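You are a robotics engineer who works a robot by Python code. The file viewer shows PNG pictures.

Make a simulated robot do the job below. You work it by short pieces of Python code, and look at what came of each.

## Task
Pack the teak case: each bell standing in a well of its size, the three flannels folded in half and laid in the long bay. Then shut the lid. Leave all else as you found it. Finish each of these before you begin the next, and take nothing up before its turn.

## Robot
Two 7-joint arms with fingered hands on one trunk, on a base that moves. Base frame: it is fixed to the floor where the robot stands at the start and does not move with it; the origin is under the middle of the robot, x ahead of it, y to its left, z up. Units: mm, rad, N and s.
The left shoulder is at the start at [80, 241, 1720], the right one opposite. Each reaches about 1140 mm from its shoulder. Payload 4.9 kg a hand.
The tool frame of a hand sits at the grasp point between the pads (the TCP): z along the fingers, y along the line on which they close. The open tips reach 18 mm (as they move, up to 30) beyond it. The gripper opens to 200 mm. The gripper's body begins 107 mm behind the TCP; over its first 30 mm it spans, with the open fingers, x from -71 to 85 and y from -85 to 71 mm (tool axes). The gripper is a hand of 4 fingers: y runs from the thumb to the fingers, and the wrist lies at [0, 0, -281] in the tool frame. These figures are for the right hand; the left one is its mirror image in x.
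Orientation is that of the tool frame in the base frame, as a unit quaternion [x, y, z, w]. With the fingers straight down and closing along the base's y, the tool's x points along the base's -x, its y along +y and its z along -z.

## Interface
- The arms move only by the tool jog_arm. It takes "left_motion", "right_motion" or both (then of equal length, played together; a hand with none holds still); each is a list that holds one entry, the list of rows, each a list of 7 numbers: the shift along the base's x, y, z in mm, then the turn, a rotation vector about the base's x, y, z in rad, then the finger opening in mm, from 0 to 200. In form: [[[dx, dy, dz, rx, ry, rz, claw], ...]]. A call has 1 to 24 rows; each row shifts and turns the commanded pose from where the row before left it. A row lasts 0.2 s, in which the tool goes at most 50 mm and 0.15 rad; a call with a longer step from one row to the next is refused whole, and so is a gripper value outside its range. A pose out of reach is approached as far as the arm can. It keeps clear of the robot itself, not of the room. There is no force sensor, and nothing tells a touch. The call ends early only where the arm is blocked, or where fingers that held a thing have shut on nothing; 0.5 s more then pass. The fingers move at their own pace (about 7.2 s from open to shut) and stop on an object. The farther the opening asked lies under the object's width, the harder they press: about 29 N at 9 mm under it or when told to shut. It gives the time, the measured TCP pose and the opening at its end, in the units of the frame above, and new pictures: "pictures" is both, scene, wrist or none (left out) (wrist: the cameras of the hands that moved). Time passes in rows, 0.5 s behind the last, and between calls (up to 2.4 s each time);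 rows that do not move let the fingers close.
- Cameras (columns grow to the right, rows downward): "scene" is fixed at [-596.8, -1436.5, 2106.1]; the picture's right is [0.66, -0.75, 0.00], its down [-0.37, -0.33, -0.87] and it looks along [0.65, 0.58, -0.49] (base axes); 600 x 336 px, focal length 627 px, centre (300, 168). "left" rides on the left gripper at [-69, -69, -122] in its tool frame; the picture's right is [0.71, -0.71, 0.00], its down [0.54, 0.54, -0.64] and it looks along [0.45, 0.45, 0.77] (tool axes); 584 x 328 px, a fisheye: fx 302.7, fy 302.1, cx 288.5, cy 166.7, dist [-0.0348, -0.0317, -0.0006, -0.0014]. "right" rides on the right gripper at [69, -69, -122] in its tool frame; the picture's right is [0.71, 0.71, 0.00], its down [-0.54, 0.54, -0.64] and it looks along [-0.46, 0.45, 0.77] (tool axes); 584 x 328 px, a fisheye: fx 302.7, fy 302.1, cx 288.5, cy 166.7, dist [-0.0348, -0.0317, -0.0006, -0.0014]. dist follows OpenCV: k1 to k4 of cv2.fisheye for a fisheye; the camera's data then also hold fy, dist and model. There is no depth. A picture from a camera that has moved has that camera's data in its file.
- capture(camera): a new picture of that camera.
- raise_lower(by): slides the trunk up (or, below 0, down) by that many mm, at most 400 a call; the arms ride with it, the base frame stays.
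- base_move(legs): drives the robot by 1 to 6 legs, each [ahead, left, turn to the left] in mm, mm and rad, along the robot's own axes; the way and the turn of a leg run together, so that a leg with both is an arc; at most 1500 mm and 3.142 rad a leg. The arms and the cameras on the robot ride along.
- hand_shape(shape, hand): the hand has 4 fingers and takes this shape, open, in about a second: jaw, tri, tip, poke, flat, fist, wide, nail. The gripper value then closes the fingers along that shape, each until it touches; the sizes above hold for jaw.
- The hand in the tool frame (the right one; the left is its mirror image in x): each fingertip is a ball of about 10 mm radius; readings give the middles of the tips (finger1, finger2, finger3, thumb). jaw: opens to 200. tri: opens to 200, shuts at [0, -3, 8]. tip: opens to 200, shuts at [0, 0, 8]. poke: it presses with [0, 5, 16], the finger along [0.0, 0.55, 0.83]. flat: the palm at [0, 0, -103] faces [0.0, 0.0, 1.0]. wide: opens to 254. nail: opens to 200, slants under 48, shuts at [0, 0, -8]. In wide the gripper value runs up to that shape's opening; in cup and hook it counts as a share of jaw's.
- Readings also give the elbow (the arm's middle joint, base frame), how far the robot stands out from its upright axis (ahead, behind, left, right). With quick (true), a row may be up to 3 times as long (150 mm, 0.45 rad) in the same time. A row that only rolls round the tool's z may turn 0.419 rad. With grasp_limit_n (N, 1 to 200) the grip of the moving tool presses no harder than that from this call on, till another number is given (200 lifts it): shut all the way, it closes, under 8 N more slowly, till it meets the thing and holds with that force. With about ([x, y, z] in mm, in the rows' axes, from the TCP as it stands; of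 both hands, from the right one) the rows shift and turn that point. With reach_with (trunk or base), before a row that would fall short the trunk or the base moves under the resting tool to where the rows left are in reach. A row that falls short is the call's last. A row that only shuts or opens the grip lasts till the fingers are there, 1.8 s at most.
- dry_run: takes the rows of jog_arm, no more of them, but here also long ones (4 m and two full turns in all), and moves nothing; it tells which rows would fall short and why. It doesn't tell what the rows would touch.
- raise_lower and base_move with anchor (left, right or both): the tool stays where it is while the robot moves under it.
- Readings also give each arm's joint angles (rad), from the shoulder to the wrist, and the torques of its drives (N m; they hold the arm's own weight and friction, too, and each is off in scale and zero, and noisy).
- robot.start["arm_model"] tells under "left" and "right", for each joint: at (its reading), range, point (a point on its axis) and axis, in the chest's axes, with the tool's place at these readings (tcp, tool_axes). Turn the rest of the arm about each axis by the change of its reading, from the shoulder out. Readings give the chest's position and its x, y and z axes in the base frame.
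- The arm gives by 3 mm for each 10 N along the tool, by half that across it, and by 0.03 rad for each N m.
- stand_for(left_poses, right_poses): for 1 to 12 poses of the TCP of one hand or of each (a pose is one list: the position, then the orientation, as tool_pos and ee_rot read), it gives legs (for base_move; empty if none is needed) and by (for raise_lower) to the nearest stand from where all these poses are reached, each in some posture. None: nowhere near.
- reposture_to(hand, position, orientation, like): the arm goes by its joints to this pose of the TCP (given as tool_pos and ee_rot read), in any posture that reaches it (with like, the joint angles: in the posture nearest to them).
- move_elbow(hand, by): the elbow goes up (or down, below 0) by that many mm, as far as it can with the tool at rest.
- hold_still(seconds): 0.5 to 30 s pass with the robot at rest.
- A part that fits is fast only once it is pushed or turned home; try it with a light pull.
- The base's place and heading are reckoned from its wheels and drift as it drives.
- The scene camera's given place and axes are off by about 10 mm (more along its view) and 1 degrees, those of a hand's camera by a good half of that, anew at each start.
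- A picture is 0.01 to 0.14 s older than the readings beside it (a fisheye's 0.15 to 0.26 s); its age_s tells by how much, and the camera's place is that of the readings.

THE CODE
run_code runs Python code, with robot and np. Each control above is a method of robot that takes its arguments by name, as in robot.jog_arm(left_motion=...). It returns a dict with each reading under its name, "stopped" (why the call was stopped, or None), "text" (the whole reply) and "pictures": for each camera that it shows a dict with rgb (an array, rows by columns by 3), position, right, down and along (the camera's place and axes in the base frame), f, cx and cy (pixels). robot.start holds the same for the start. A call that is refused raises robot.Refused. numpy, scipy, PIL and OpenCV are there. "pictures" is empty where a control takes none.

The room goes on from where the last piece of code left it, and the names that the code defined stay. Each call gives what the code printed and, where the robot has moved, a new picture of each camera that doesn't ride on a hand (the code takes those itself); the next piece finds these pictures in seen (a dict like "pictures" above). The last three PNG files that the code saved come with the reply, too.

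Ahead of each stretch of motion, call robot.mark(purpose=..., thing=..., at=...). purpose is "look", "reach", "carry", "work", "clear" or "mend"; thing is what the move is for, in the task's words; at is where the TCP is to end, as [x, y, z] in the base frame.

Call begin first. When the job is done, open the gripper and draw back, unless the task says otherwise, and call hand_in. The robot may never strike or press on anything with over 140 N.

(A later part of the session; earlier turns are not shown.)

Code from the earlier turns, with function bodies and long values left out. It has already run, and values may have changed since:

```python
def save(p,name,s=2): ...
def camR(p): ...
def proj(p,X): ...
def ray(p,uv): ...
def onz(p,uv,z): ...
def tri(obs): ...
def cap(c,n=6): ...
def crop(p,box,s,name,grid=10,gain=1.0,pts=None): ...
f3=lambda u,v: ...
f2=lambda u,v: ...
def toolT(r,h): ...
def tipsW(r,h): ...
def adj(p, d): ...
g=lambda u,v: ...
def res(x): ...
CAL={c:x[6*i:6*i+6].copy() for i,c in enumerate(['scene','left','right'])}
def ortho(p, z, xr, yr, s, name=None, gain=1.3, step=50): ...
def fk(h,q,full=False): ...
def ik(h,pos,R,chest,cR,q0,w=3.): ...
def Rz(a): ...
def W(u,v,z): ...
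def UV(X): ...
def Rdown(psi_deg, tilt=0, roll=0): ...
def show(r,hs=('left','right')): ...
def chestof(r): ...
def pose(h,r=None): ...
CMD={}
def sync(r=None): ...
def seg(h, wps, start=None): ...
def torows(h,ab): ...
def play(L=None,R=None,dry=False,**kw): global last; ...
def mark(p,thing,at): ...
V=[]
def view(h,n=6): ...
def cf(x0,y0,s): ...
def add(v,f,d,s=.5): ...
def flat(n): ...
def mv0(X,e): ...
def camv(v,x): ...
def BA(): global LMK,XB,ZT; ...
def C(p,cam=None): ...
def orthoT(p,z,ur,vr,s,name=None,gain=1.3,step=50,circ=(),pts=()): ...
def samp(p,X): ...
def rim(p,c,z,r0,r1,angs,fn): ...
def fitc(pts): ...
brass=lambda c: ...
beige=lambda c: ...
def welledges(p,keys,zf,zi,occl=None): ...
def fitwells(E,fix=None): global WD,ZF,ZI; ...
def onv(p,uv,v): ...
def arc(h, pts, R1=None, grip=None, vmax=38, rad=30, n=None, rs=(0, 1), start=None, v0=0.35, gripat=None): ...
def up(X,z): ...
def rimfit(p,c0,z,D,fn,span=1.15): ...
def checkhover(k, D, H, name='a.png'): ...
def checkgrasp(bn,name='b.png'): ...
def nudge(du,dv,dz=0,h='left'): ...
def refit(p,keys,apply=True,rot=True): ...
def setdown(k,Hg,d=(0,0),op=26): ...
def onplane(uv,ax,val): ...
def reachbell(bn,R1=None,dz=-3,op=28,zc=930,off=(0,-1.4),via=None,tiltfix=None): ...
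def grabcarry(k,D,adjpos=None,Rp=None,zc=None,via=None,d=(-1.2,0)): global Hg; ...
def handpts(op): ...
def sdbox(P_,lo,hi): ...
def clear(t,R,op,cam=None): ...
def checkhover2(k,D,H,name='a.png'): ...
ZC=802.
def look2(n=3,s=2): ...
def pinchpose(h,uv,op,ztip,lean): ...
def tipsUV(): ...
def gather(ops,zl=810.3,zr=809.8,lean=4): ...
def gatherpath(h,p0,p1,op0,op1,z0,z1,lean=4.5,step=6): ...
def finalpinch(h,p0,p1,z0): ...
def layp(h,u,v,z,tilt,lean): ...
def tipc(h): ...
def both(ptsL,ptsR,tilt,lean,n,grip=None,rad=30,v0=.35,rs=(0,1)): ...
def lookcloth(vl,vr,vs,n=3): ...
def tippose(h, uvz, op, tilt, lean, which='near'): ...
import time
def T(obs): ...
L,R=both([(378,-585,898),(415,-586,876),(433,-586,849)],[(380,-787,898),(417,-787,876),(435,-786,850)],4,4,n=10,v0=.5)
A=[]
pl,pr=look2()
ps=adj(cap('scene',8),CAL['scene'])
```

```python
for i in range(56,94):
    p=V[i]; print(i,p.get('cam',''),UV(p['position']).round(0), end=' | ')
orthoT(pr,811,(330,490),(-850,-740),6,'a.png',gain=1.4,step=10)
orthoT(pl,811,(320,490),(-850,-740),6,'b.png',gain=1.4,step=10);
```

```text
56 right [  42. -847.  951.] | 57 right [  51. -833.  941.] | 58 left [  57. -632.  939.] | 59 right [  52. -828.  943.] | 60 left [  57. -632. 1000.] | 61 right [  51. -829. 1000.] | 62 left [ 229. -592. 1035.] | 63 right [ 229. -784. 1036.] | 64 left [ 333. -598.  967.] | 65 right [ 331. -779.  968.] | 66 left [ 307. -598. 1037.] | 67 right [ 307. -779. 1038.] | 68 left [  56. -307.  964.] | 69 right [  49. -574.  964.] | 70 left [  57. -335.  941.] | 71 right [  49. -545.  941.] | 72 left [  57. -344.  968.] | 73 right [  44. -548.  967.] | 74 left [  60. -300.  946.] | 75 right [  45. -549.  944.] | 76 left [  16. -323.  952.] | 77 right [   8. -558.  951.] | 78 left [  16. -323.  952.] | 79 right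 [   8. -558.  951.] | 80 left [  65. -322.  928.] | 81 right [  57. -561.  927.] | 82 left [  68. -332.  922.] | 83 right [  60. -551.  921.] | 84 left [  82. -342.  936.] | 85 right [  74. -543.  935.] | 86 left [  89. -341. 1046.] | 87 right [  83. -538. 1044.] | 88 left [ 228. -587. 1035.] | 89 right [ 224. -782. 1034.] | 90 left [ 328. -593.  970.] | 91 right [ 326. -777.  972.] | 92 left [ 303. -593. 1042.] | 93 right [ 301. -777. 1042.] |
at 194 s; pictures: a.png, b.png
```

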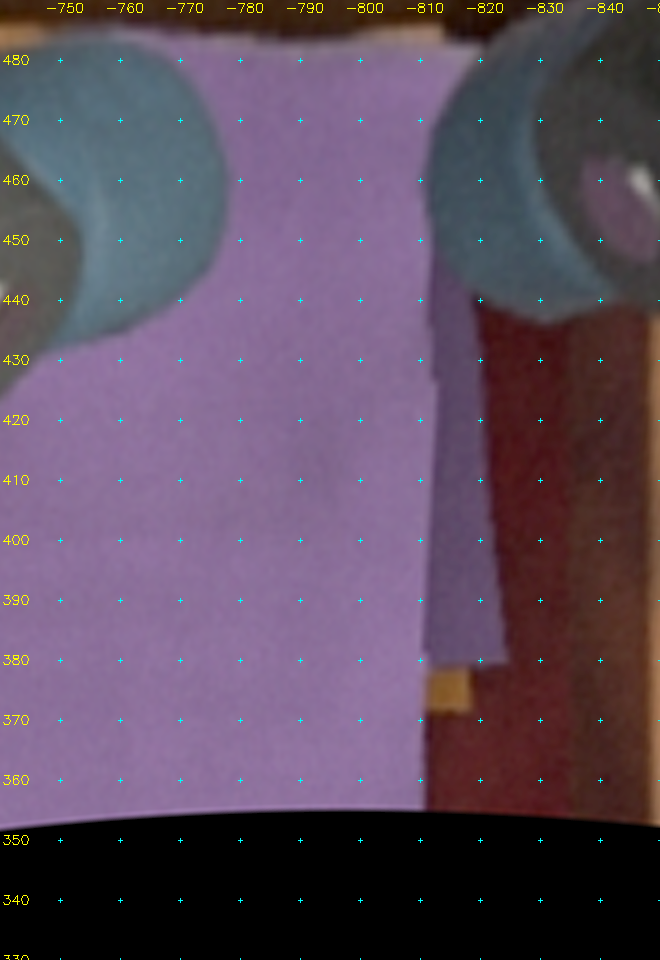

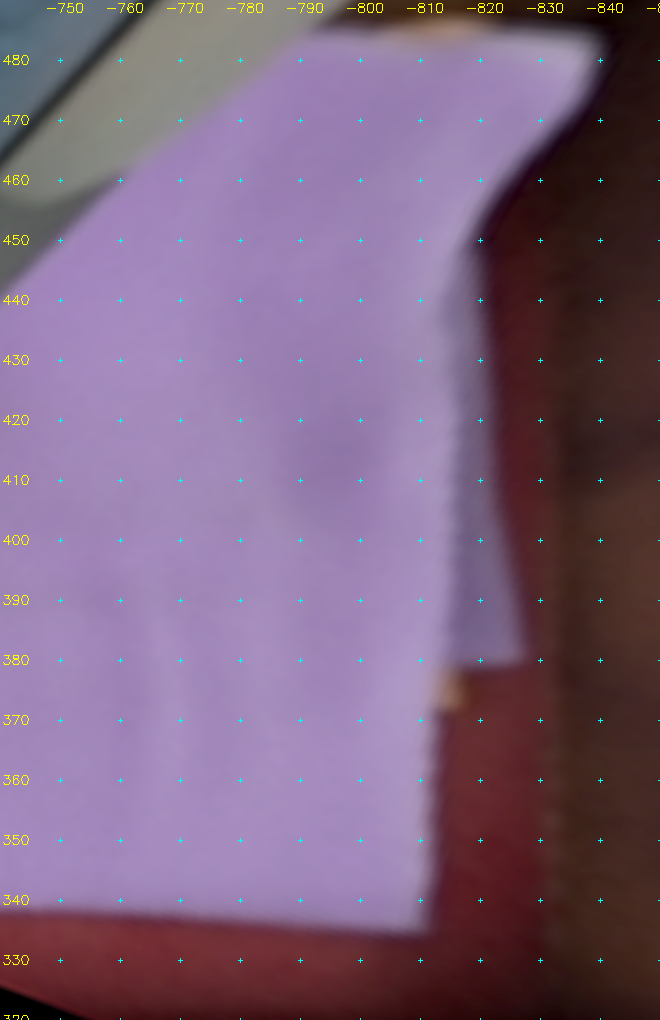

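```python
X1,R1,_=tippose('right',(387,-819,868),126,-3,3,'far'); X2,_,_=tippose('right',(387,-819,834),126,-3,3,'far'); X3,_,_=tippose('right',(358,-819,818),126,-3,3,'far')
for X in (X1,X2,X3): print(UV(X).round(1),clear(X,R1,126,'right'))
Rr=arc('right',[up(X1,905) if False else X1+[0,0,25],X1],R1=R1,grip=126,n=16,v0=.6)+seg('right',[(X1,R1,126,2),(X2,R1,126,3,'o')],start=(X1,R1,126))
print([min(clear(p[0],p[1],min(126,32+5.6*(i+1))+10,'right').values()) for i,p in enumerate(Rr)])
play(R=Rr,dry=True)
```

```text
[ 336.  -870.1  881.4] {'wall': 174.8, 'lid': 87.0, 'left': 493.4, 'front': 20.6, 'back': 79.6, 'right': 13.9, 'div': 255.7}
[ 336.  -870.1  847.4] {'wall': 174.8, 'lid': 80.5, 'left': 489.6, 'front': 7.1, 'back': 72.0, 'right': 3.0, 'div': 250.8}
[ 307.  -870.1  831.4] {'wall': 203.8, 'lid': 106.8, 'left': 488.7, 'front': 34.0, 'back': 98.4, 'right': 3.0, 'div': 248.6}
[61.6, 60.9, 58.9, 57.5, 56.1, 55.4, 53.3, 49.0, 45.7, 43.7, 41.4, 37.8, 31.3, 24.6, 18.8, 14.8, 15.7, 15.7, 7.2, 6.5, 6.5]
every row is in reach
right fingertips at the last pose, as now bent (base frame): [[906.0, -699.0, 839.0], [942.0, -692.0, 837.0], [950.0, -728.0, 839.0], [914.0, -735.0, 841.0]]
at 194 s; pictures: scene
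```

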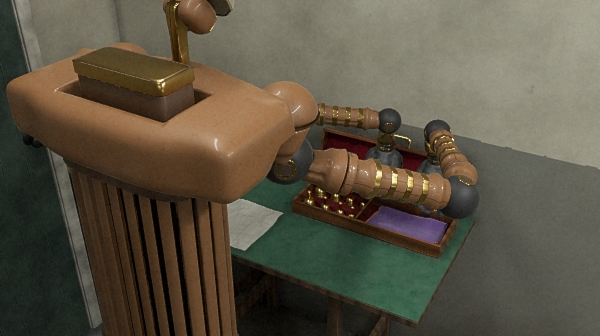

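```python
mark('mend','purple flannel',X2)
r=play(R=Rr); tipsUV()
time.sleep(.3); pl=C(view('left',3)); pr=C(view('right',3))
crop(pr,(0,0,584,328),2,'a.png',gain=1.4)
orthoT(pr,813,(320,490),(-870,-740),6,'b.png',gain=1.4,step=10)
crop(pl,(0,0,140,170),6,'c.png',gain=1.4)
```

```text
t 198.5 stopped None
right uvz [ 334.7 -870.   846.3] w 125.7 q [1.14, 1.182, -1.716, 1.482, 1.155, -1.468, -0.401] elb [ -47. -966. 1215.]
  err [-1.3 -0.1 -1.1] [-0.08 -0.05 -0.05]
left [[390.3, -603.3, 916.1], [427.3, -602.9, 919.6], [427.6, -566.9, 921.6], [389.8, -566.4, 918.5]]
right [[283.6, -819.0, 838.8], [385.4, -819.0, 833.1], [385.2, -921.0, 839.3], [283.1, -922.5, 844.3]]
view 94
view 95
at 199 s; pictures: scene, a.png, b.png, c.png
```

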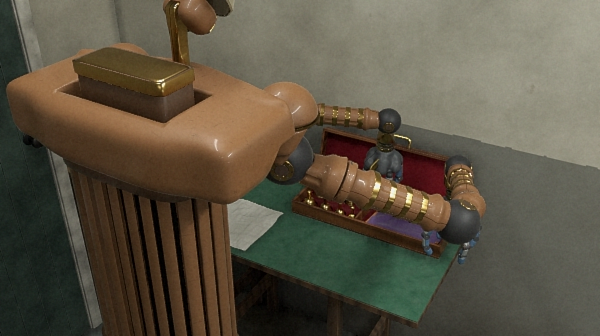

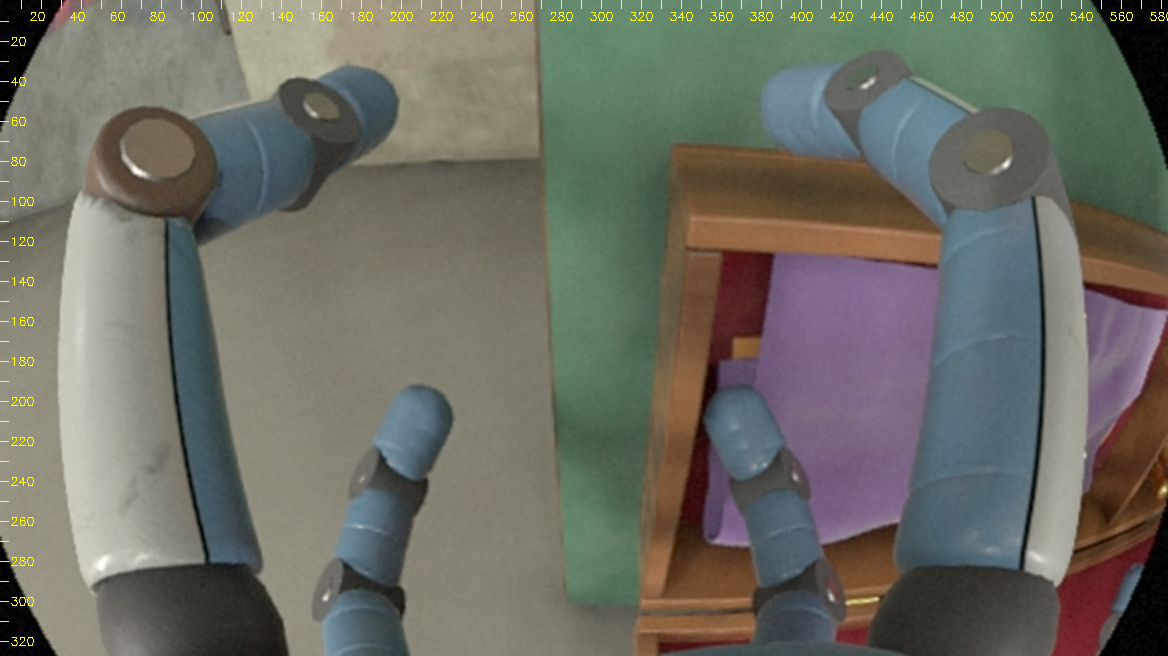

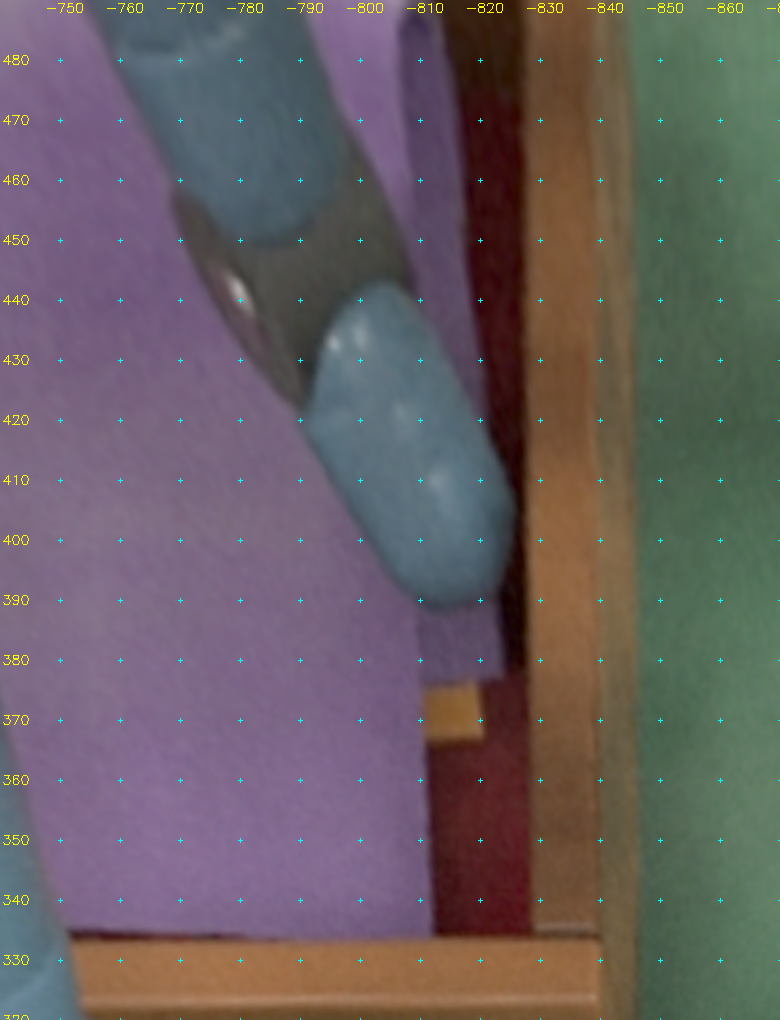

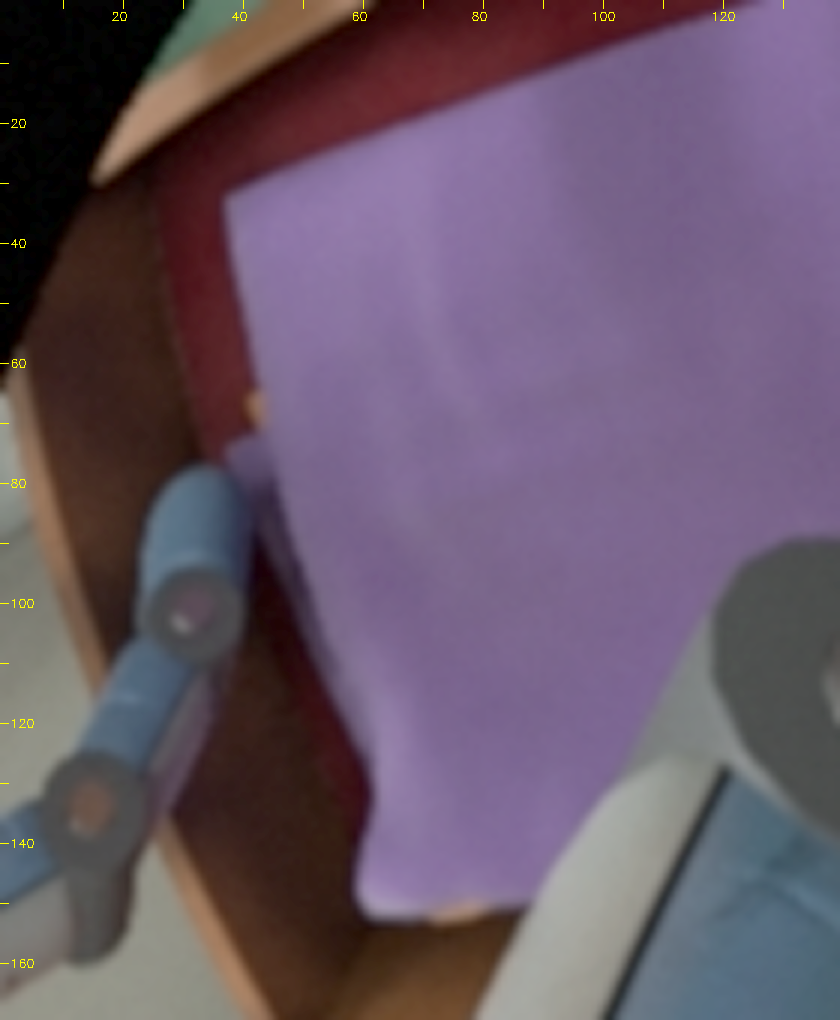

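```python
Xa,_,_=tippose('right',(386.5,-819.5,823),126,-3,3,'far'); Xb,_,_=tippose('right',(386.5,-819.5,819.0),126,-3,3,'far')
mark('mend','purple flannel',Xb)
r=play(R=seg('right',[(Xa,None,None,1),(Xb,None,None,2)])); tipsUV()
```

```text
t 199.4 stopped None
right uvz [ 334.6 -870.   833.4] w 125.4 q [1.138, 1.164, -1.721, 1.463, 1.141, -1.45, -0.412] elb [ -47. -962. 1208.]
  err [-1.   0.4  1. ] [ 0.07 -0.33 -0.05]
left [[390.1, -603.1, 916.4], [427.0, -602.8, 919.9], [427.3, -566.8, 921.9], [389.5, -566.2, 918.8]]
right [[283.6, -819.0, 825.7], [385.3, -819.1, 820.6], [385.2, -921.1, 826.6], [283.0, -922.6, 831.0]]
at 199 s; pictures: scene
```

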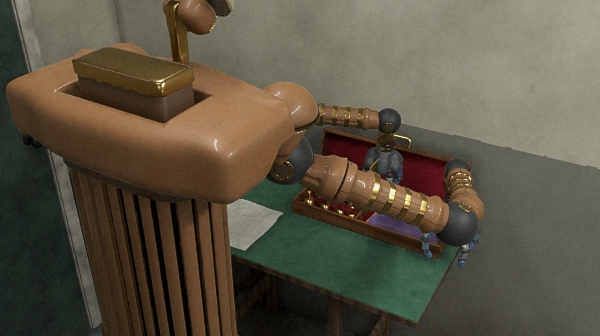

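```python
Xc,_,_=tippose('right',(355,-819.5,819.3),126,-3,3,'far')
mark('mend','purple flannel',Xc)
r=play(R=seg('right',[(Xc,None,None,6,'io')])); tipsUV()
time.sleep(.3); pl=C(view('left',3)); pr=C(view('right',3))
crop(pr,(0,0,584,328),2,'a.png',gain=1.4)
orthoT(pr,813,(320,490),(-870,-740),6,'b.png',gain=1.4,step=10)
crop(pl,(0,0,140,170),6,'c.png',gain=1.4)
```

```text
t 200.9 stopped None
right uvz [ 303.5 -869.7  833.6] w 126.1 q [1.215, 1.164, -1.758, 1.566, 1.126, -1.454, -0.377] elb [ -75. -976. 1206.]
  err [-0.6  0.8  0.9] [ 0.3  -0.4  -0.02]
left [[390.4, -603.2, 916.1], [427.3, -602.8, 919.6], [427.6, -566.8, 921.6], [389.8, -566.3, 918.5]]
right [[252.5, -818.7, 826.0], [354.1, -818.4, 820.7], [354.1, -920.7, 826.7], [252.0, -922.3, 830.9]]
view 96
view 97
at 201 s; pictures: scene, a.png, b.png, c.png
```

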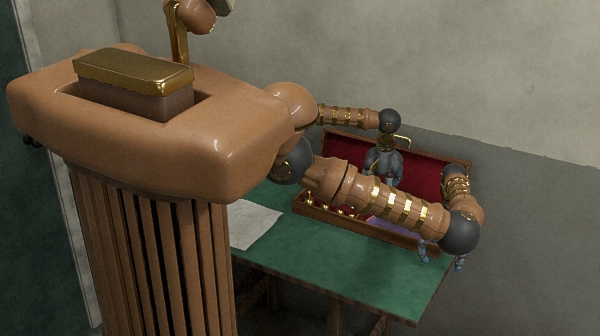

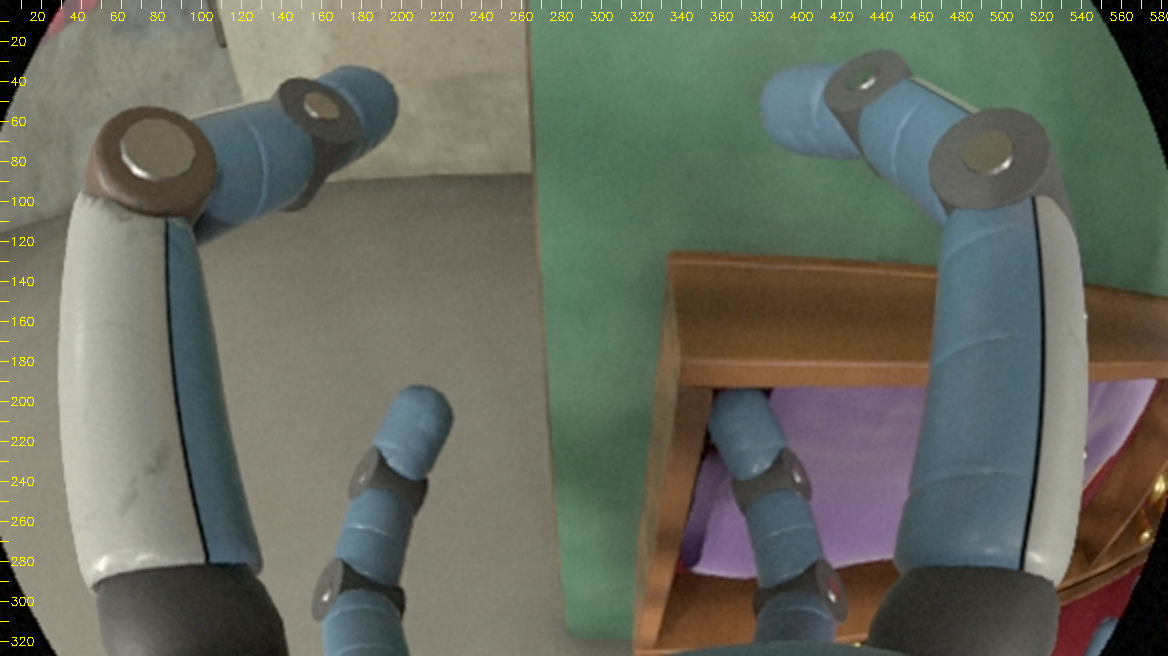

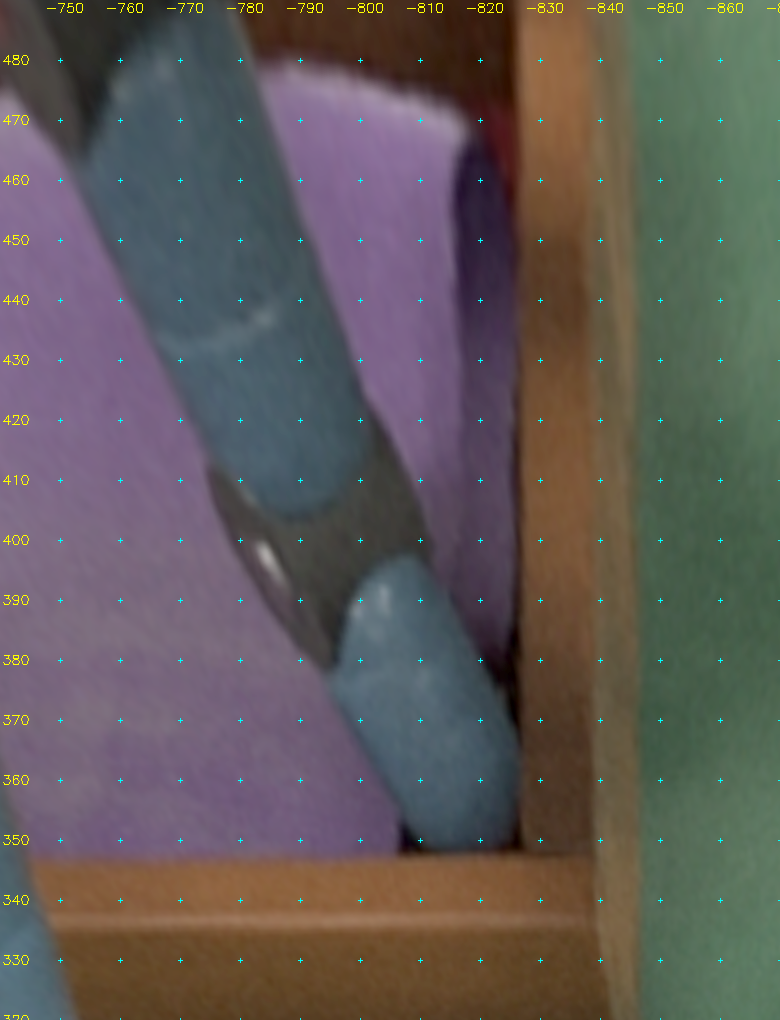

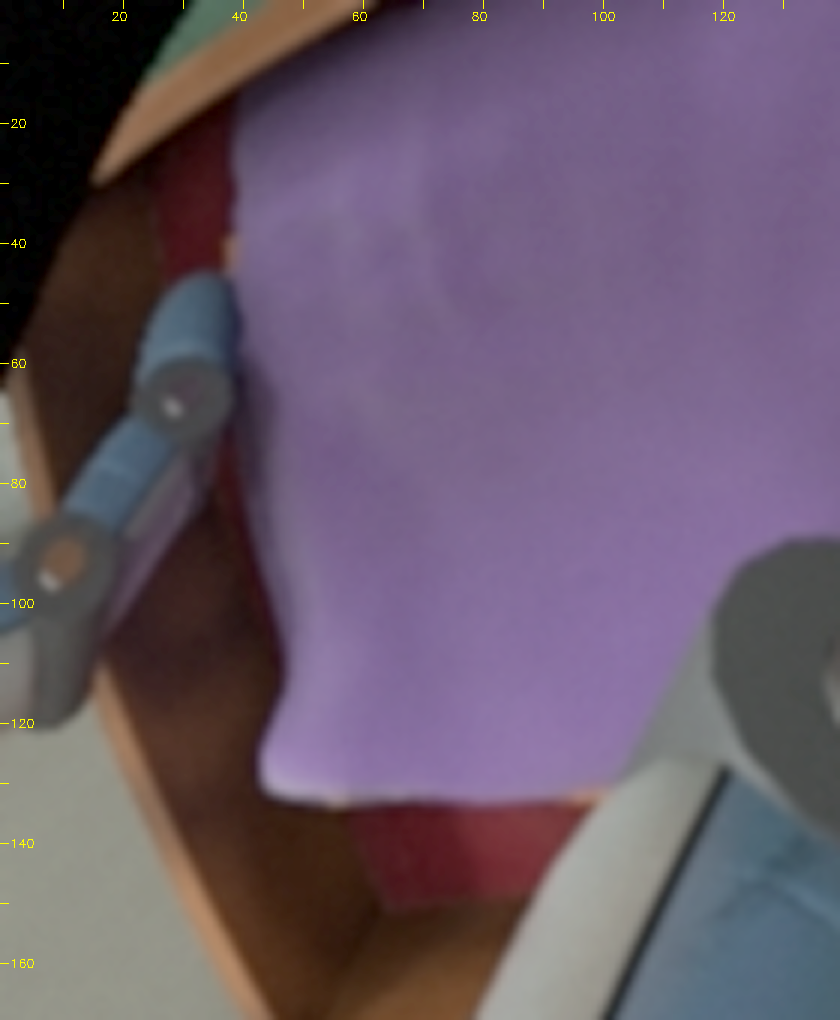

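```python
crop(pl,(0,0,584,328),2,'a.png',gain=1.4)
orthoT(pl,814,(300,495),(-850,-530),4,'b.png',gain=1.4,step=25)
crop(cap('scene',8),(350,190,460,265),10,'c.png',gain=1.5)
```

```text
at 201 s; pictures: a.png, b.png, c.png
```

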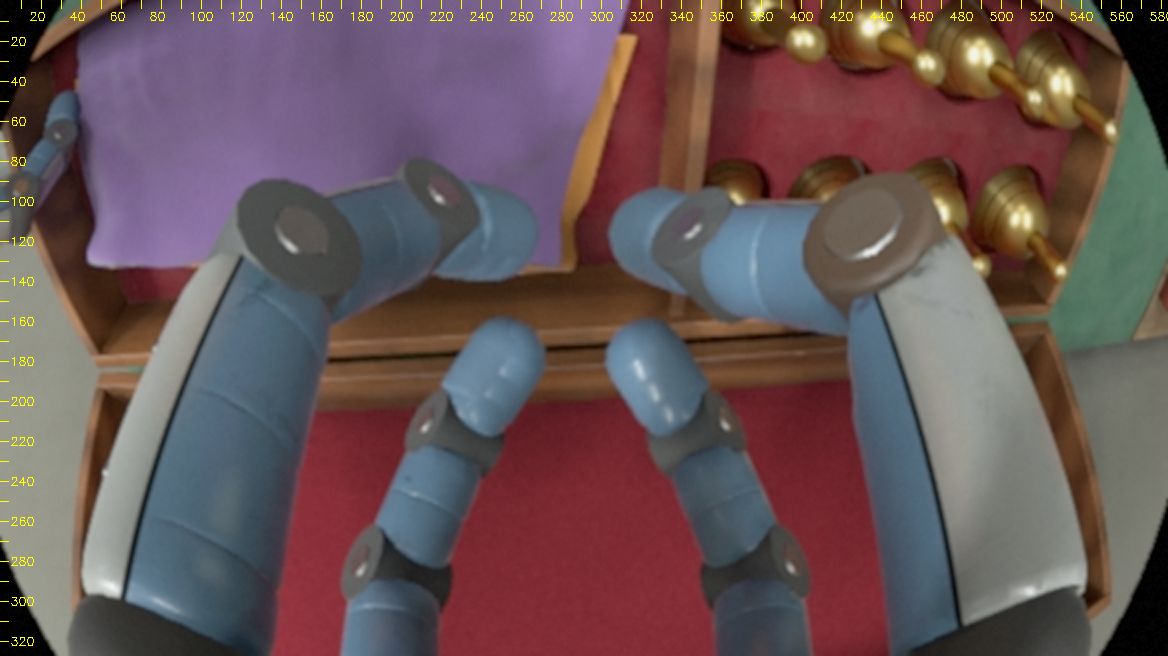

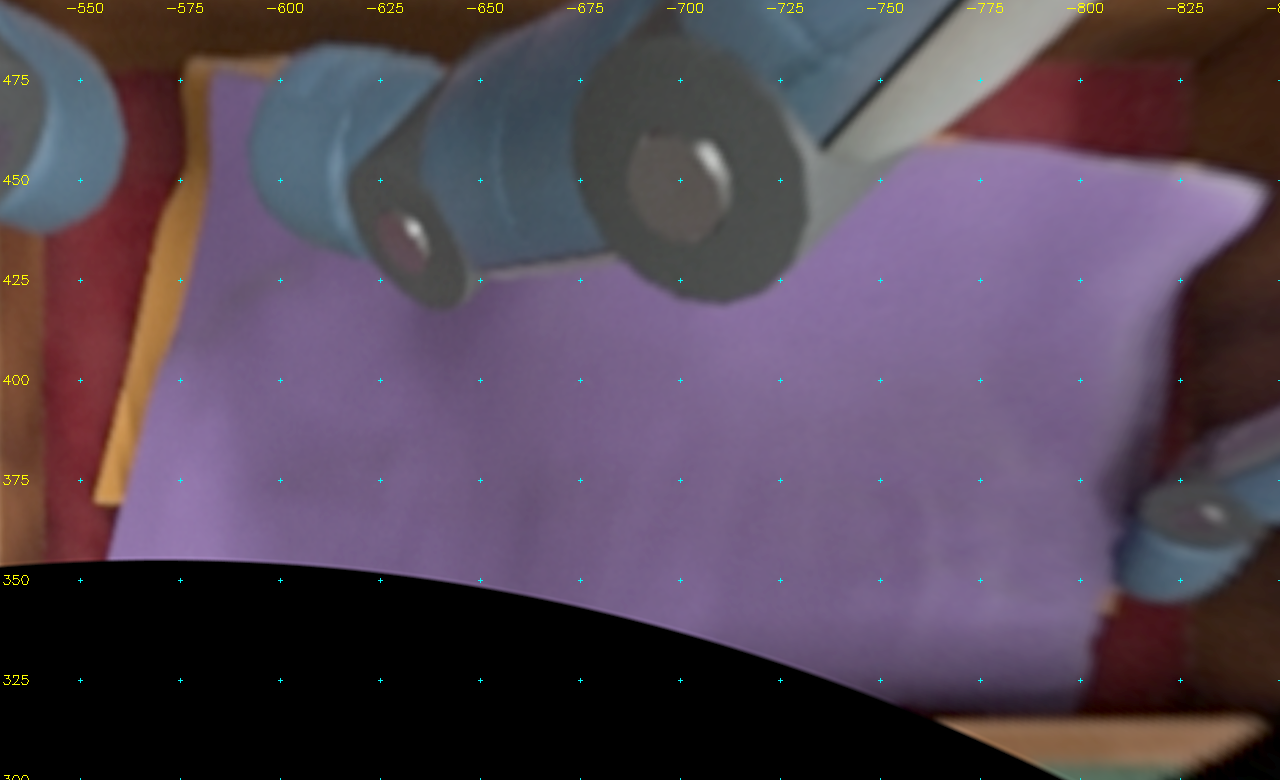

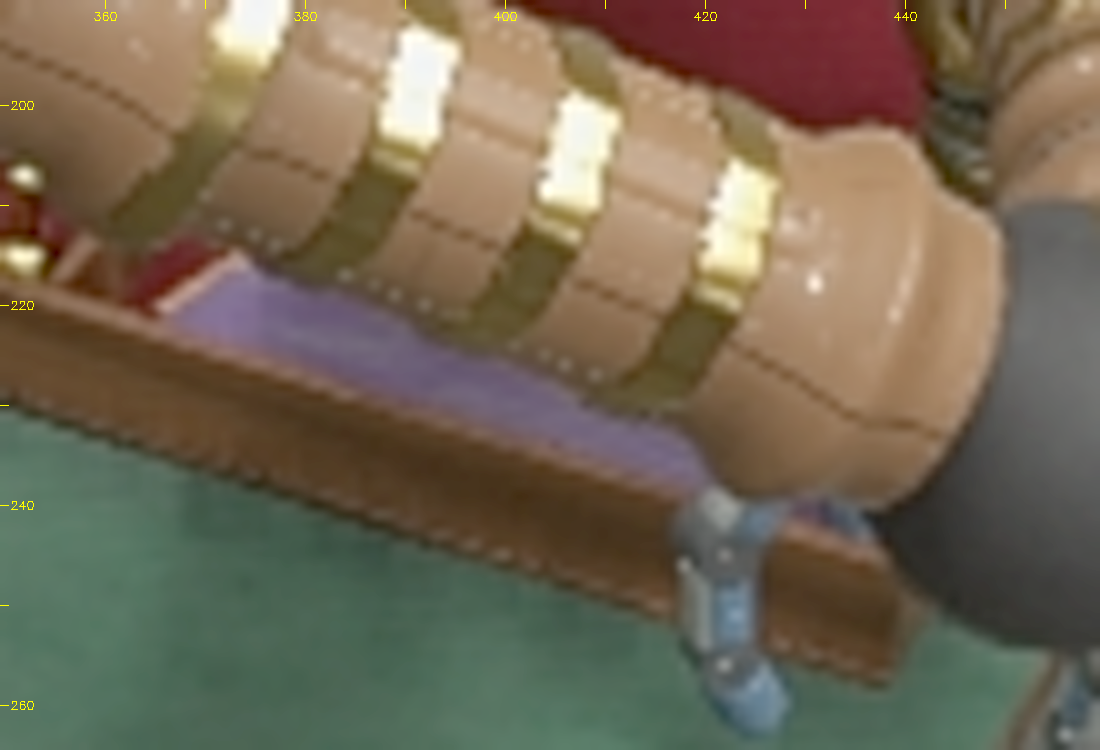

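```python
pl=C(view('left',10)); pr=C(view('right',10))
crop(pl,(10,0,90,150),7,'a.png',gain=1.8)
crop(pr,(320,180,420,300),8,'b.png',gain=1.8)
crop(C(V[95]),(320,180,420,300),8,'c.png',gain=1.8)
```

```text
view 98
view 99
at 201 s; pictures: a.png, b.png, c.png
```

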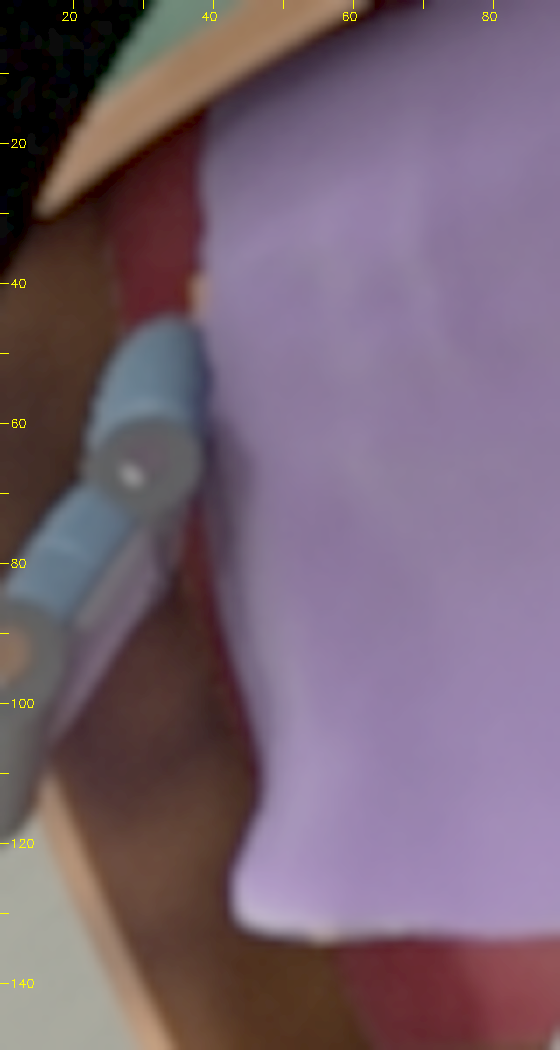

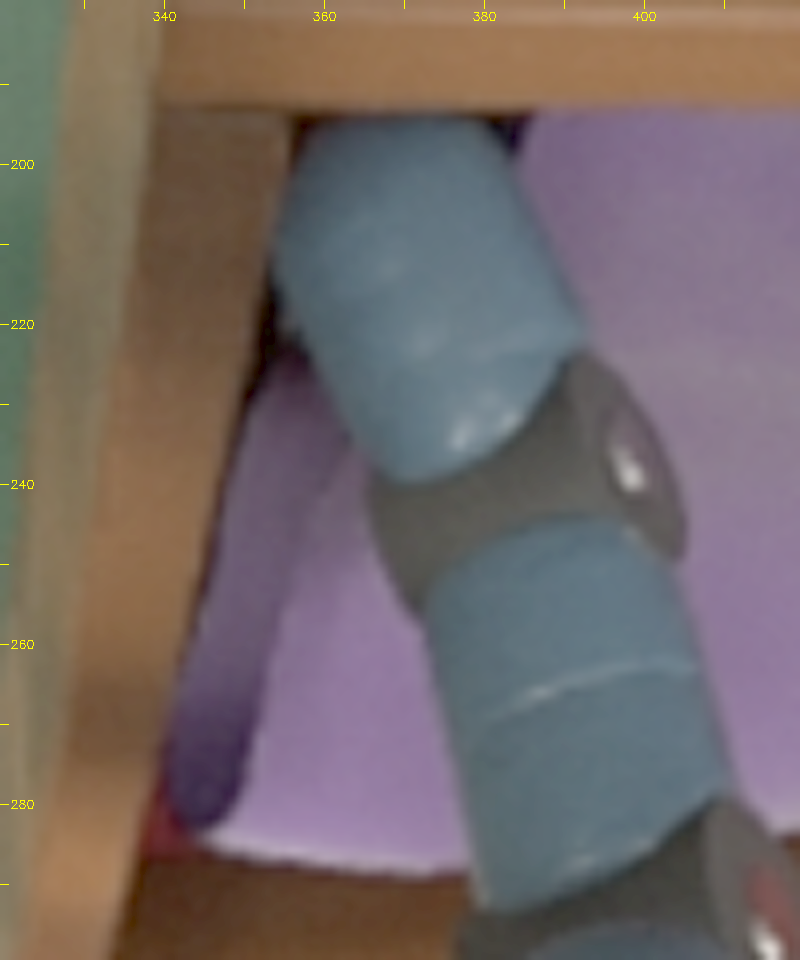

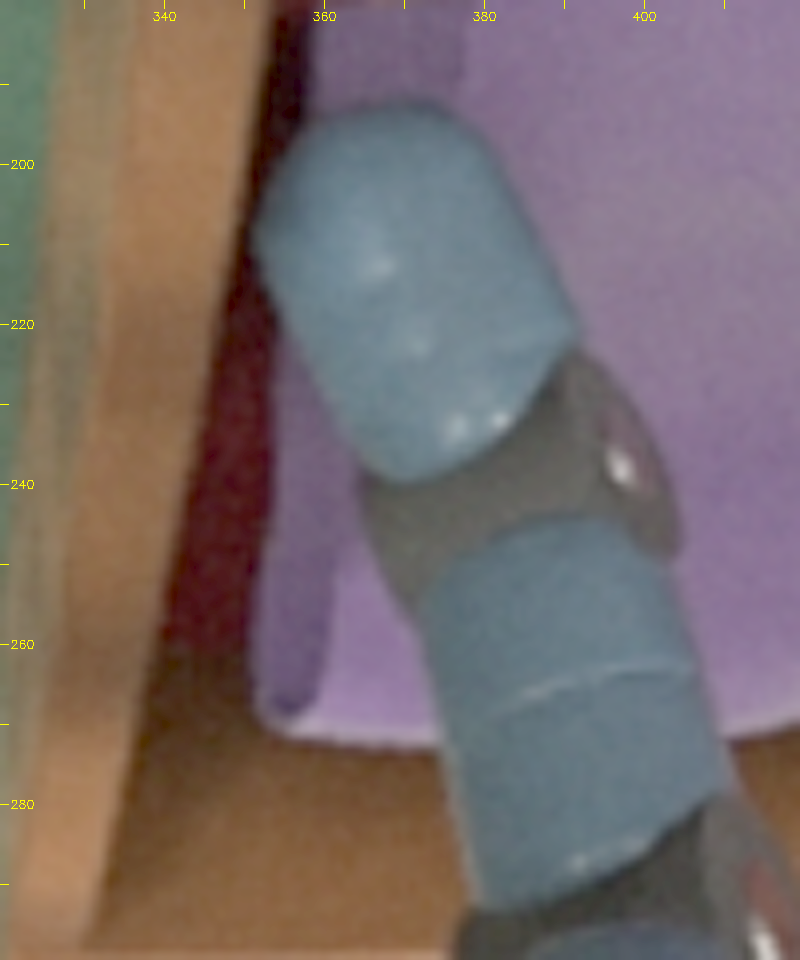

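```python
T([(C(V[94]),(60,152)),(C(V[95]),(355,270))])
T([(pl,(45,132)),(pr,(345,283))])
def curve(pa,A_,pb,B_):
    B_=np.array(B_,float); tt=np.linspace(0,len(B_)-1,200); Bd=np.c_[np.interp(tt,range(len(B_)),B_[:,0]),np.interp(tt,range(len(B_)),B_[:,1])]
    for a in A_:
        best=None
        for z in np.arange(806,850,.5):
            X=onz(pa,a,z); d=np.linalg.norm(Bd-proj(pb,X),axis=1).min()
            if best is None or d<best[0]: best=(round(d,1),UV(X).round(1))
        print(a,best)
curve(pl,[(40,15),(38.5,25),(39,38),(46,75),(47,95),(47,110),(44,120),(43,128)],pr,[(389,180),(386,193),(384,200),(370,225),(362,238),(356,250),(353,265),(350,279),(346,283)])
```

```text
[ 465.6 -815.3  830.5] [[0.3, -1.2], [-0.5, 1.4]]
[ 437.6 -824.2  830.4] [[0.4, -1.0], [-0.5, 1.2]]
(40, 15) (np.float64(28.1), array([ 317.7, -800.8,  810.5]))
(38.5, 25) (np.float64(12.7), array([ 327.5, -804.3,  811.5]))
(39, 38) (np.float64(0.1), array([ 341.6, -806.4,  812. ]))
(46, 75) (np.float64(0.3), array([ 384.3, -811. ,  810.5]))
(47, 95) (np.float64(0.4), array([ 405.4, -816.6,  813.5]))
(47, 110) (np.float64(0.1), array([ 419.3, -818.7,  820. ]))
(44, 120) (np.float64(0.3), array([ 425.3, -820.8,  828.5]))
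(43, 128) (np.float64(0.3), array([ 432.1, -823.6,  832.5]))
at 201 s; pictures: none, as the robot has not moved
```

```python
Xd,_,_=tippose('right',(335,-818.5,819.4),126,-3,3,'far'); print(clear(Xd,CMD['right'][1],126,'right'))
mark('mend','purple flannel',Xd)
r=play(R=seg('right',[(Xd,None,None,5,'io')])); tipsUV()
time.sleep(.3); pl=C(view('left',6)); pr=C(view('right',6))
crop(pl,(10,0,90,150),7,'a.png',gain=1.8)
crop(pr,(310,180,430,320),7,'b.png',gain=1.8)
orthoT(pl,814,(300,495),(-850,-530),4,'c.png',gain=1.4,step=25);
```

```text
{'wall': 226.8, 'lid': 129.7, 'left': 488.2, 'front': 11.0, 'back': 121.3, 'right': 3.5, 'div': 248.3}
t 202.4 stopped None
right uvz [ 283.7 -869.2  833.6] w 125.7 q [1.26, 1.159, -1.777, 1.625, 1.11, -1.463, -0.361] elb [ -93. -983. 1203.]
  err [-0.4  0.4  0.8] [ 0.3  -0.4  -0.02]
left [[390.2, -603.2, 916.2], [427.2, -602.9, 919.7], [427.5, -566.9, 921.7], [389.7, -566.3, 918.6]]
right [[232.6, -818.2, 826.0], [334.9, -818.0, 821.1], [334.3, -920.2, 826.7], [232.2, -921.7, 830.9]]
view 100
view 101
at 202 s; pictures: scene, a.png, b.png, c.png
```

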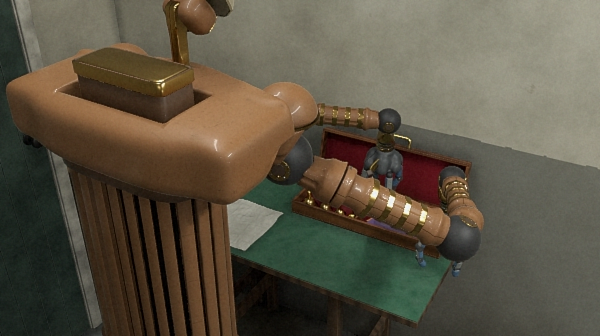

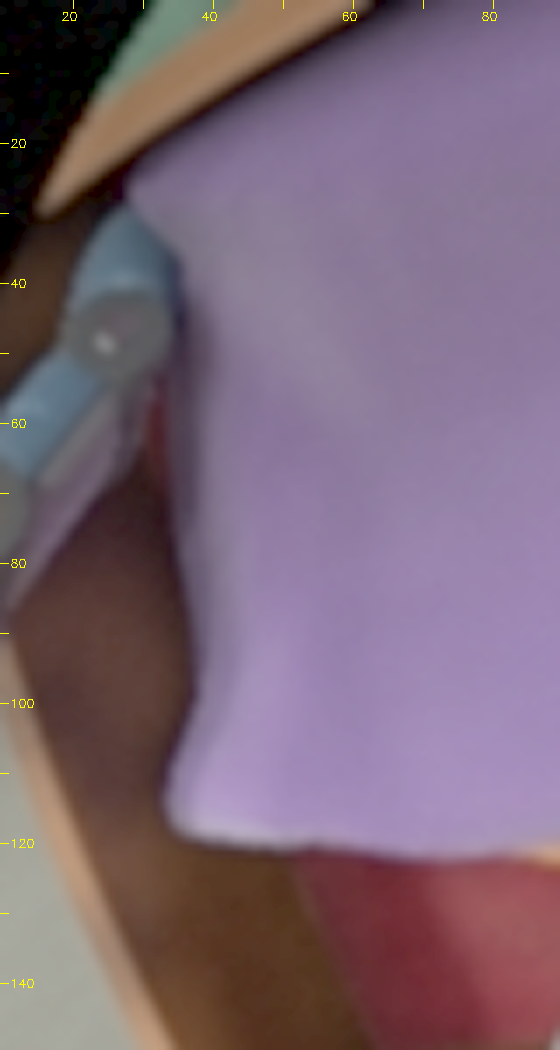

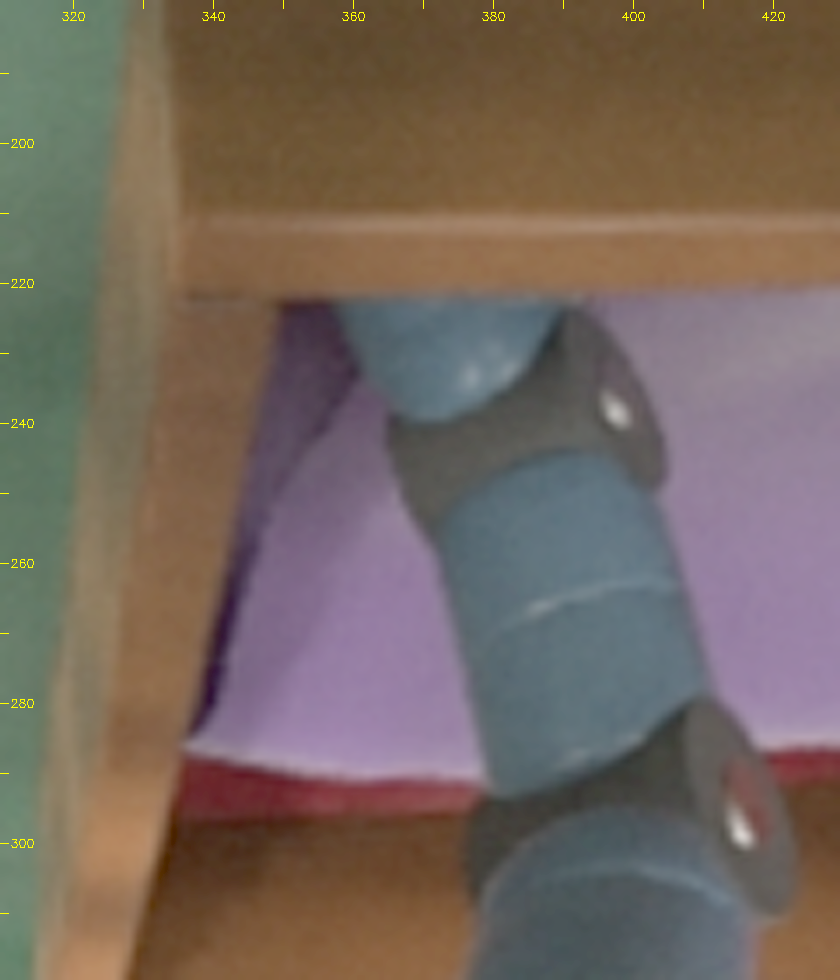

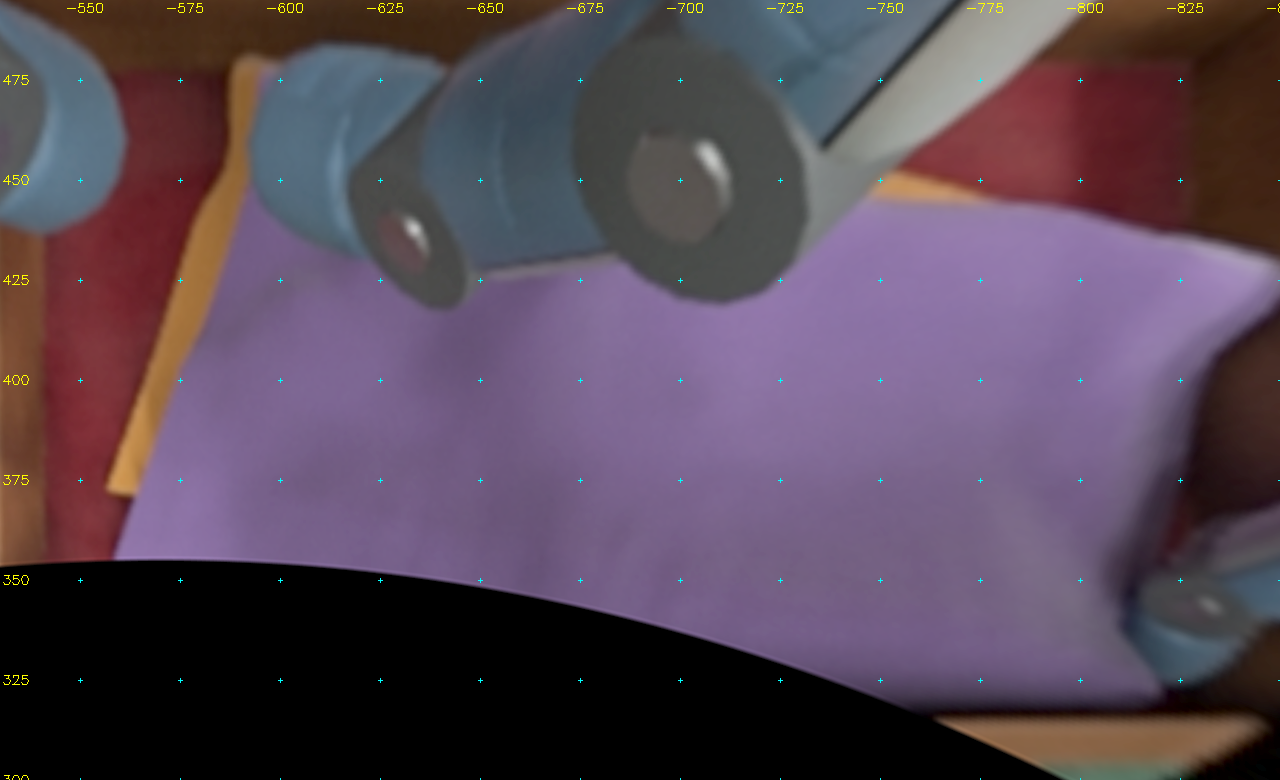

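```python
def sidetip(uvz,psi,op=126,tilt=0,roll=-3):
    R_=Rdown(psi,tilt,roll); return W(*uvz)-R_@np.array([0,10+op/2,8.]),R_,op
P=[sidetip((335,-818.5,828),45,tilt=-3),sidetip((338,-818,836),48,tilt=-3)]
for i,s in enumerate(np.linspace(0,1,7)[1:]):
    P.append(sidetip((338+37*s,-818+14*min(1,s*1.1)**1.5,836-6*s*s),48+42*s,tilt=-3*(1-s)))
for u in (383,391,399,406,413,419,424): P.append(sidetip((u,-804+(u-383)*.05,828.5),90))
print([min(clear(p[0],p[1],126,'right').values()) for p in P]); print(clear(P[-1][0],P[-1][1],126,'right'))
X,R_,_=sidetip((455,-800,828.5),90); print(clear(X,R_,126,'right'))
play(R=P,dry=True)
print(robot.start['arm_model']['right'][6] if isinstance(robot.start['arm_model']['right'],list) else str(robot.start['arm_model']['right'])[-600:])
```

```text
[3.5, 4.0, 5.1, 7.1, 9.7, 12.8, 16.3, 18.0, 18.0, 18.4, 18.8, 16.3, 14.4, 13.8, 13.3]
{'wall': 64.0, 'lid': 13.3, 'left': 468.3, 'front': 26.8, 'back': 21.0, 'right': 17.5, 'div': 229.2}
{'wall': 33.0, 'lid': 8.8, 'left': 466.4, 'front': 49.8, 'back': 13.5, 'right': 15.6, 'div': 227.3}
every row is in reach
right fingertips at the last pose, as now bent (base frame): [[944.0, -714.0, 832.0], [1001.0, -629.0, 828.0], [1086.0, -685.0, 832.0], [1030.0, -771.0, 836.0]]
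], [-2.00713, 2.00713], [-3.00197, 3.00197]], 'point': [[74.1, -236.2, 111.3], [74.5, -236.5, 1.0], [59.8, -327.3, -96.7], [66.5, -539.5, -330.5], [204.2, -534.9, -344.0], [474.8, -469.2, -308.5], [475.2, -469.5, -378.5]], 'axis': [[0.0032, -0.0026, -1.0], [-0.9865, 0.1635, -0.0036], [-0.1095, -0.6767, -0.728], [0.0907, -0.7362, 0.6707], [0.964, 0.234, 0.1264], [0.2351, -0.9719, 0.0057], [0.0051, -0.0046, -1.0]], 'slides': [False, False, False, False, False, False, False], 'tcp': [476.2, -470.5, -589.2], 'tool_axes': [[-1.0, -0.0011, -0.0051], [-0.0011, 1.0, -0.0046], [0.0051, -0.0046, -1.0]]}
at 202 s; pictures: scene
```

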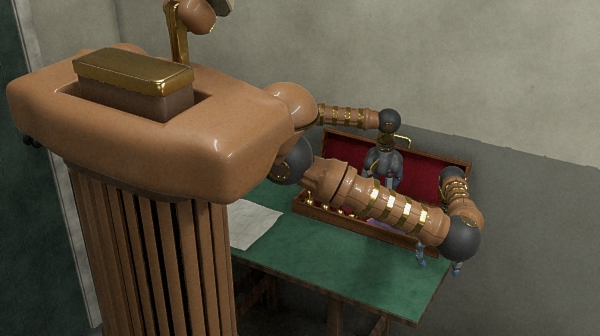

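```python
mark('mend','purple flannel',P[-1][0])
r=play(R=P); tipsUV()
time.sleep(.3); pl=C(view('left',6)); pr=C(view('right',6))
crop(pl,(10,0,130,150),7,'a.png',gain=1.8)
crop(pr,(0,0,584,328),2,'b.png',gain=1.4)
orthoT(pl,814,(300,495),(-850,-530),4,'c.png',gain=1.4,step=25);
```

```text
t 205.6 stopped None
right uvz [ 423.1 -874.7  839.8] w 125.7 q [0.944, 1.25, -1.731, 1.19, 1.267, -1.321, -1.272] elb [  26. -929. 1242.]
  err [-0.8 -0.4 -0.5] [-0.    0.07 -0.22]
left [[390.4, -603.3, 915.9], [427.4, -602.9, 919.4], [427.7, -566.9, 921.4], [389.9, -566.4, 918.3]]
right [[350.9, -874.3, 832.5], [422.6, -803.0, 827.2], [494.9, -875.2, 832.6], [423.4, -948.3, 836.1]]
view 102
view 103
at 206 s; pictures: scene, a.png, b.png, c.png
```

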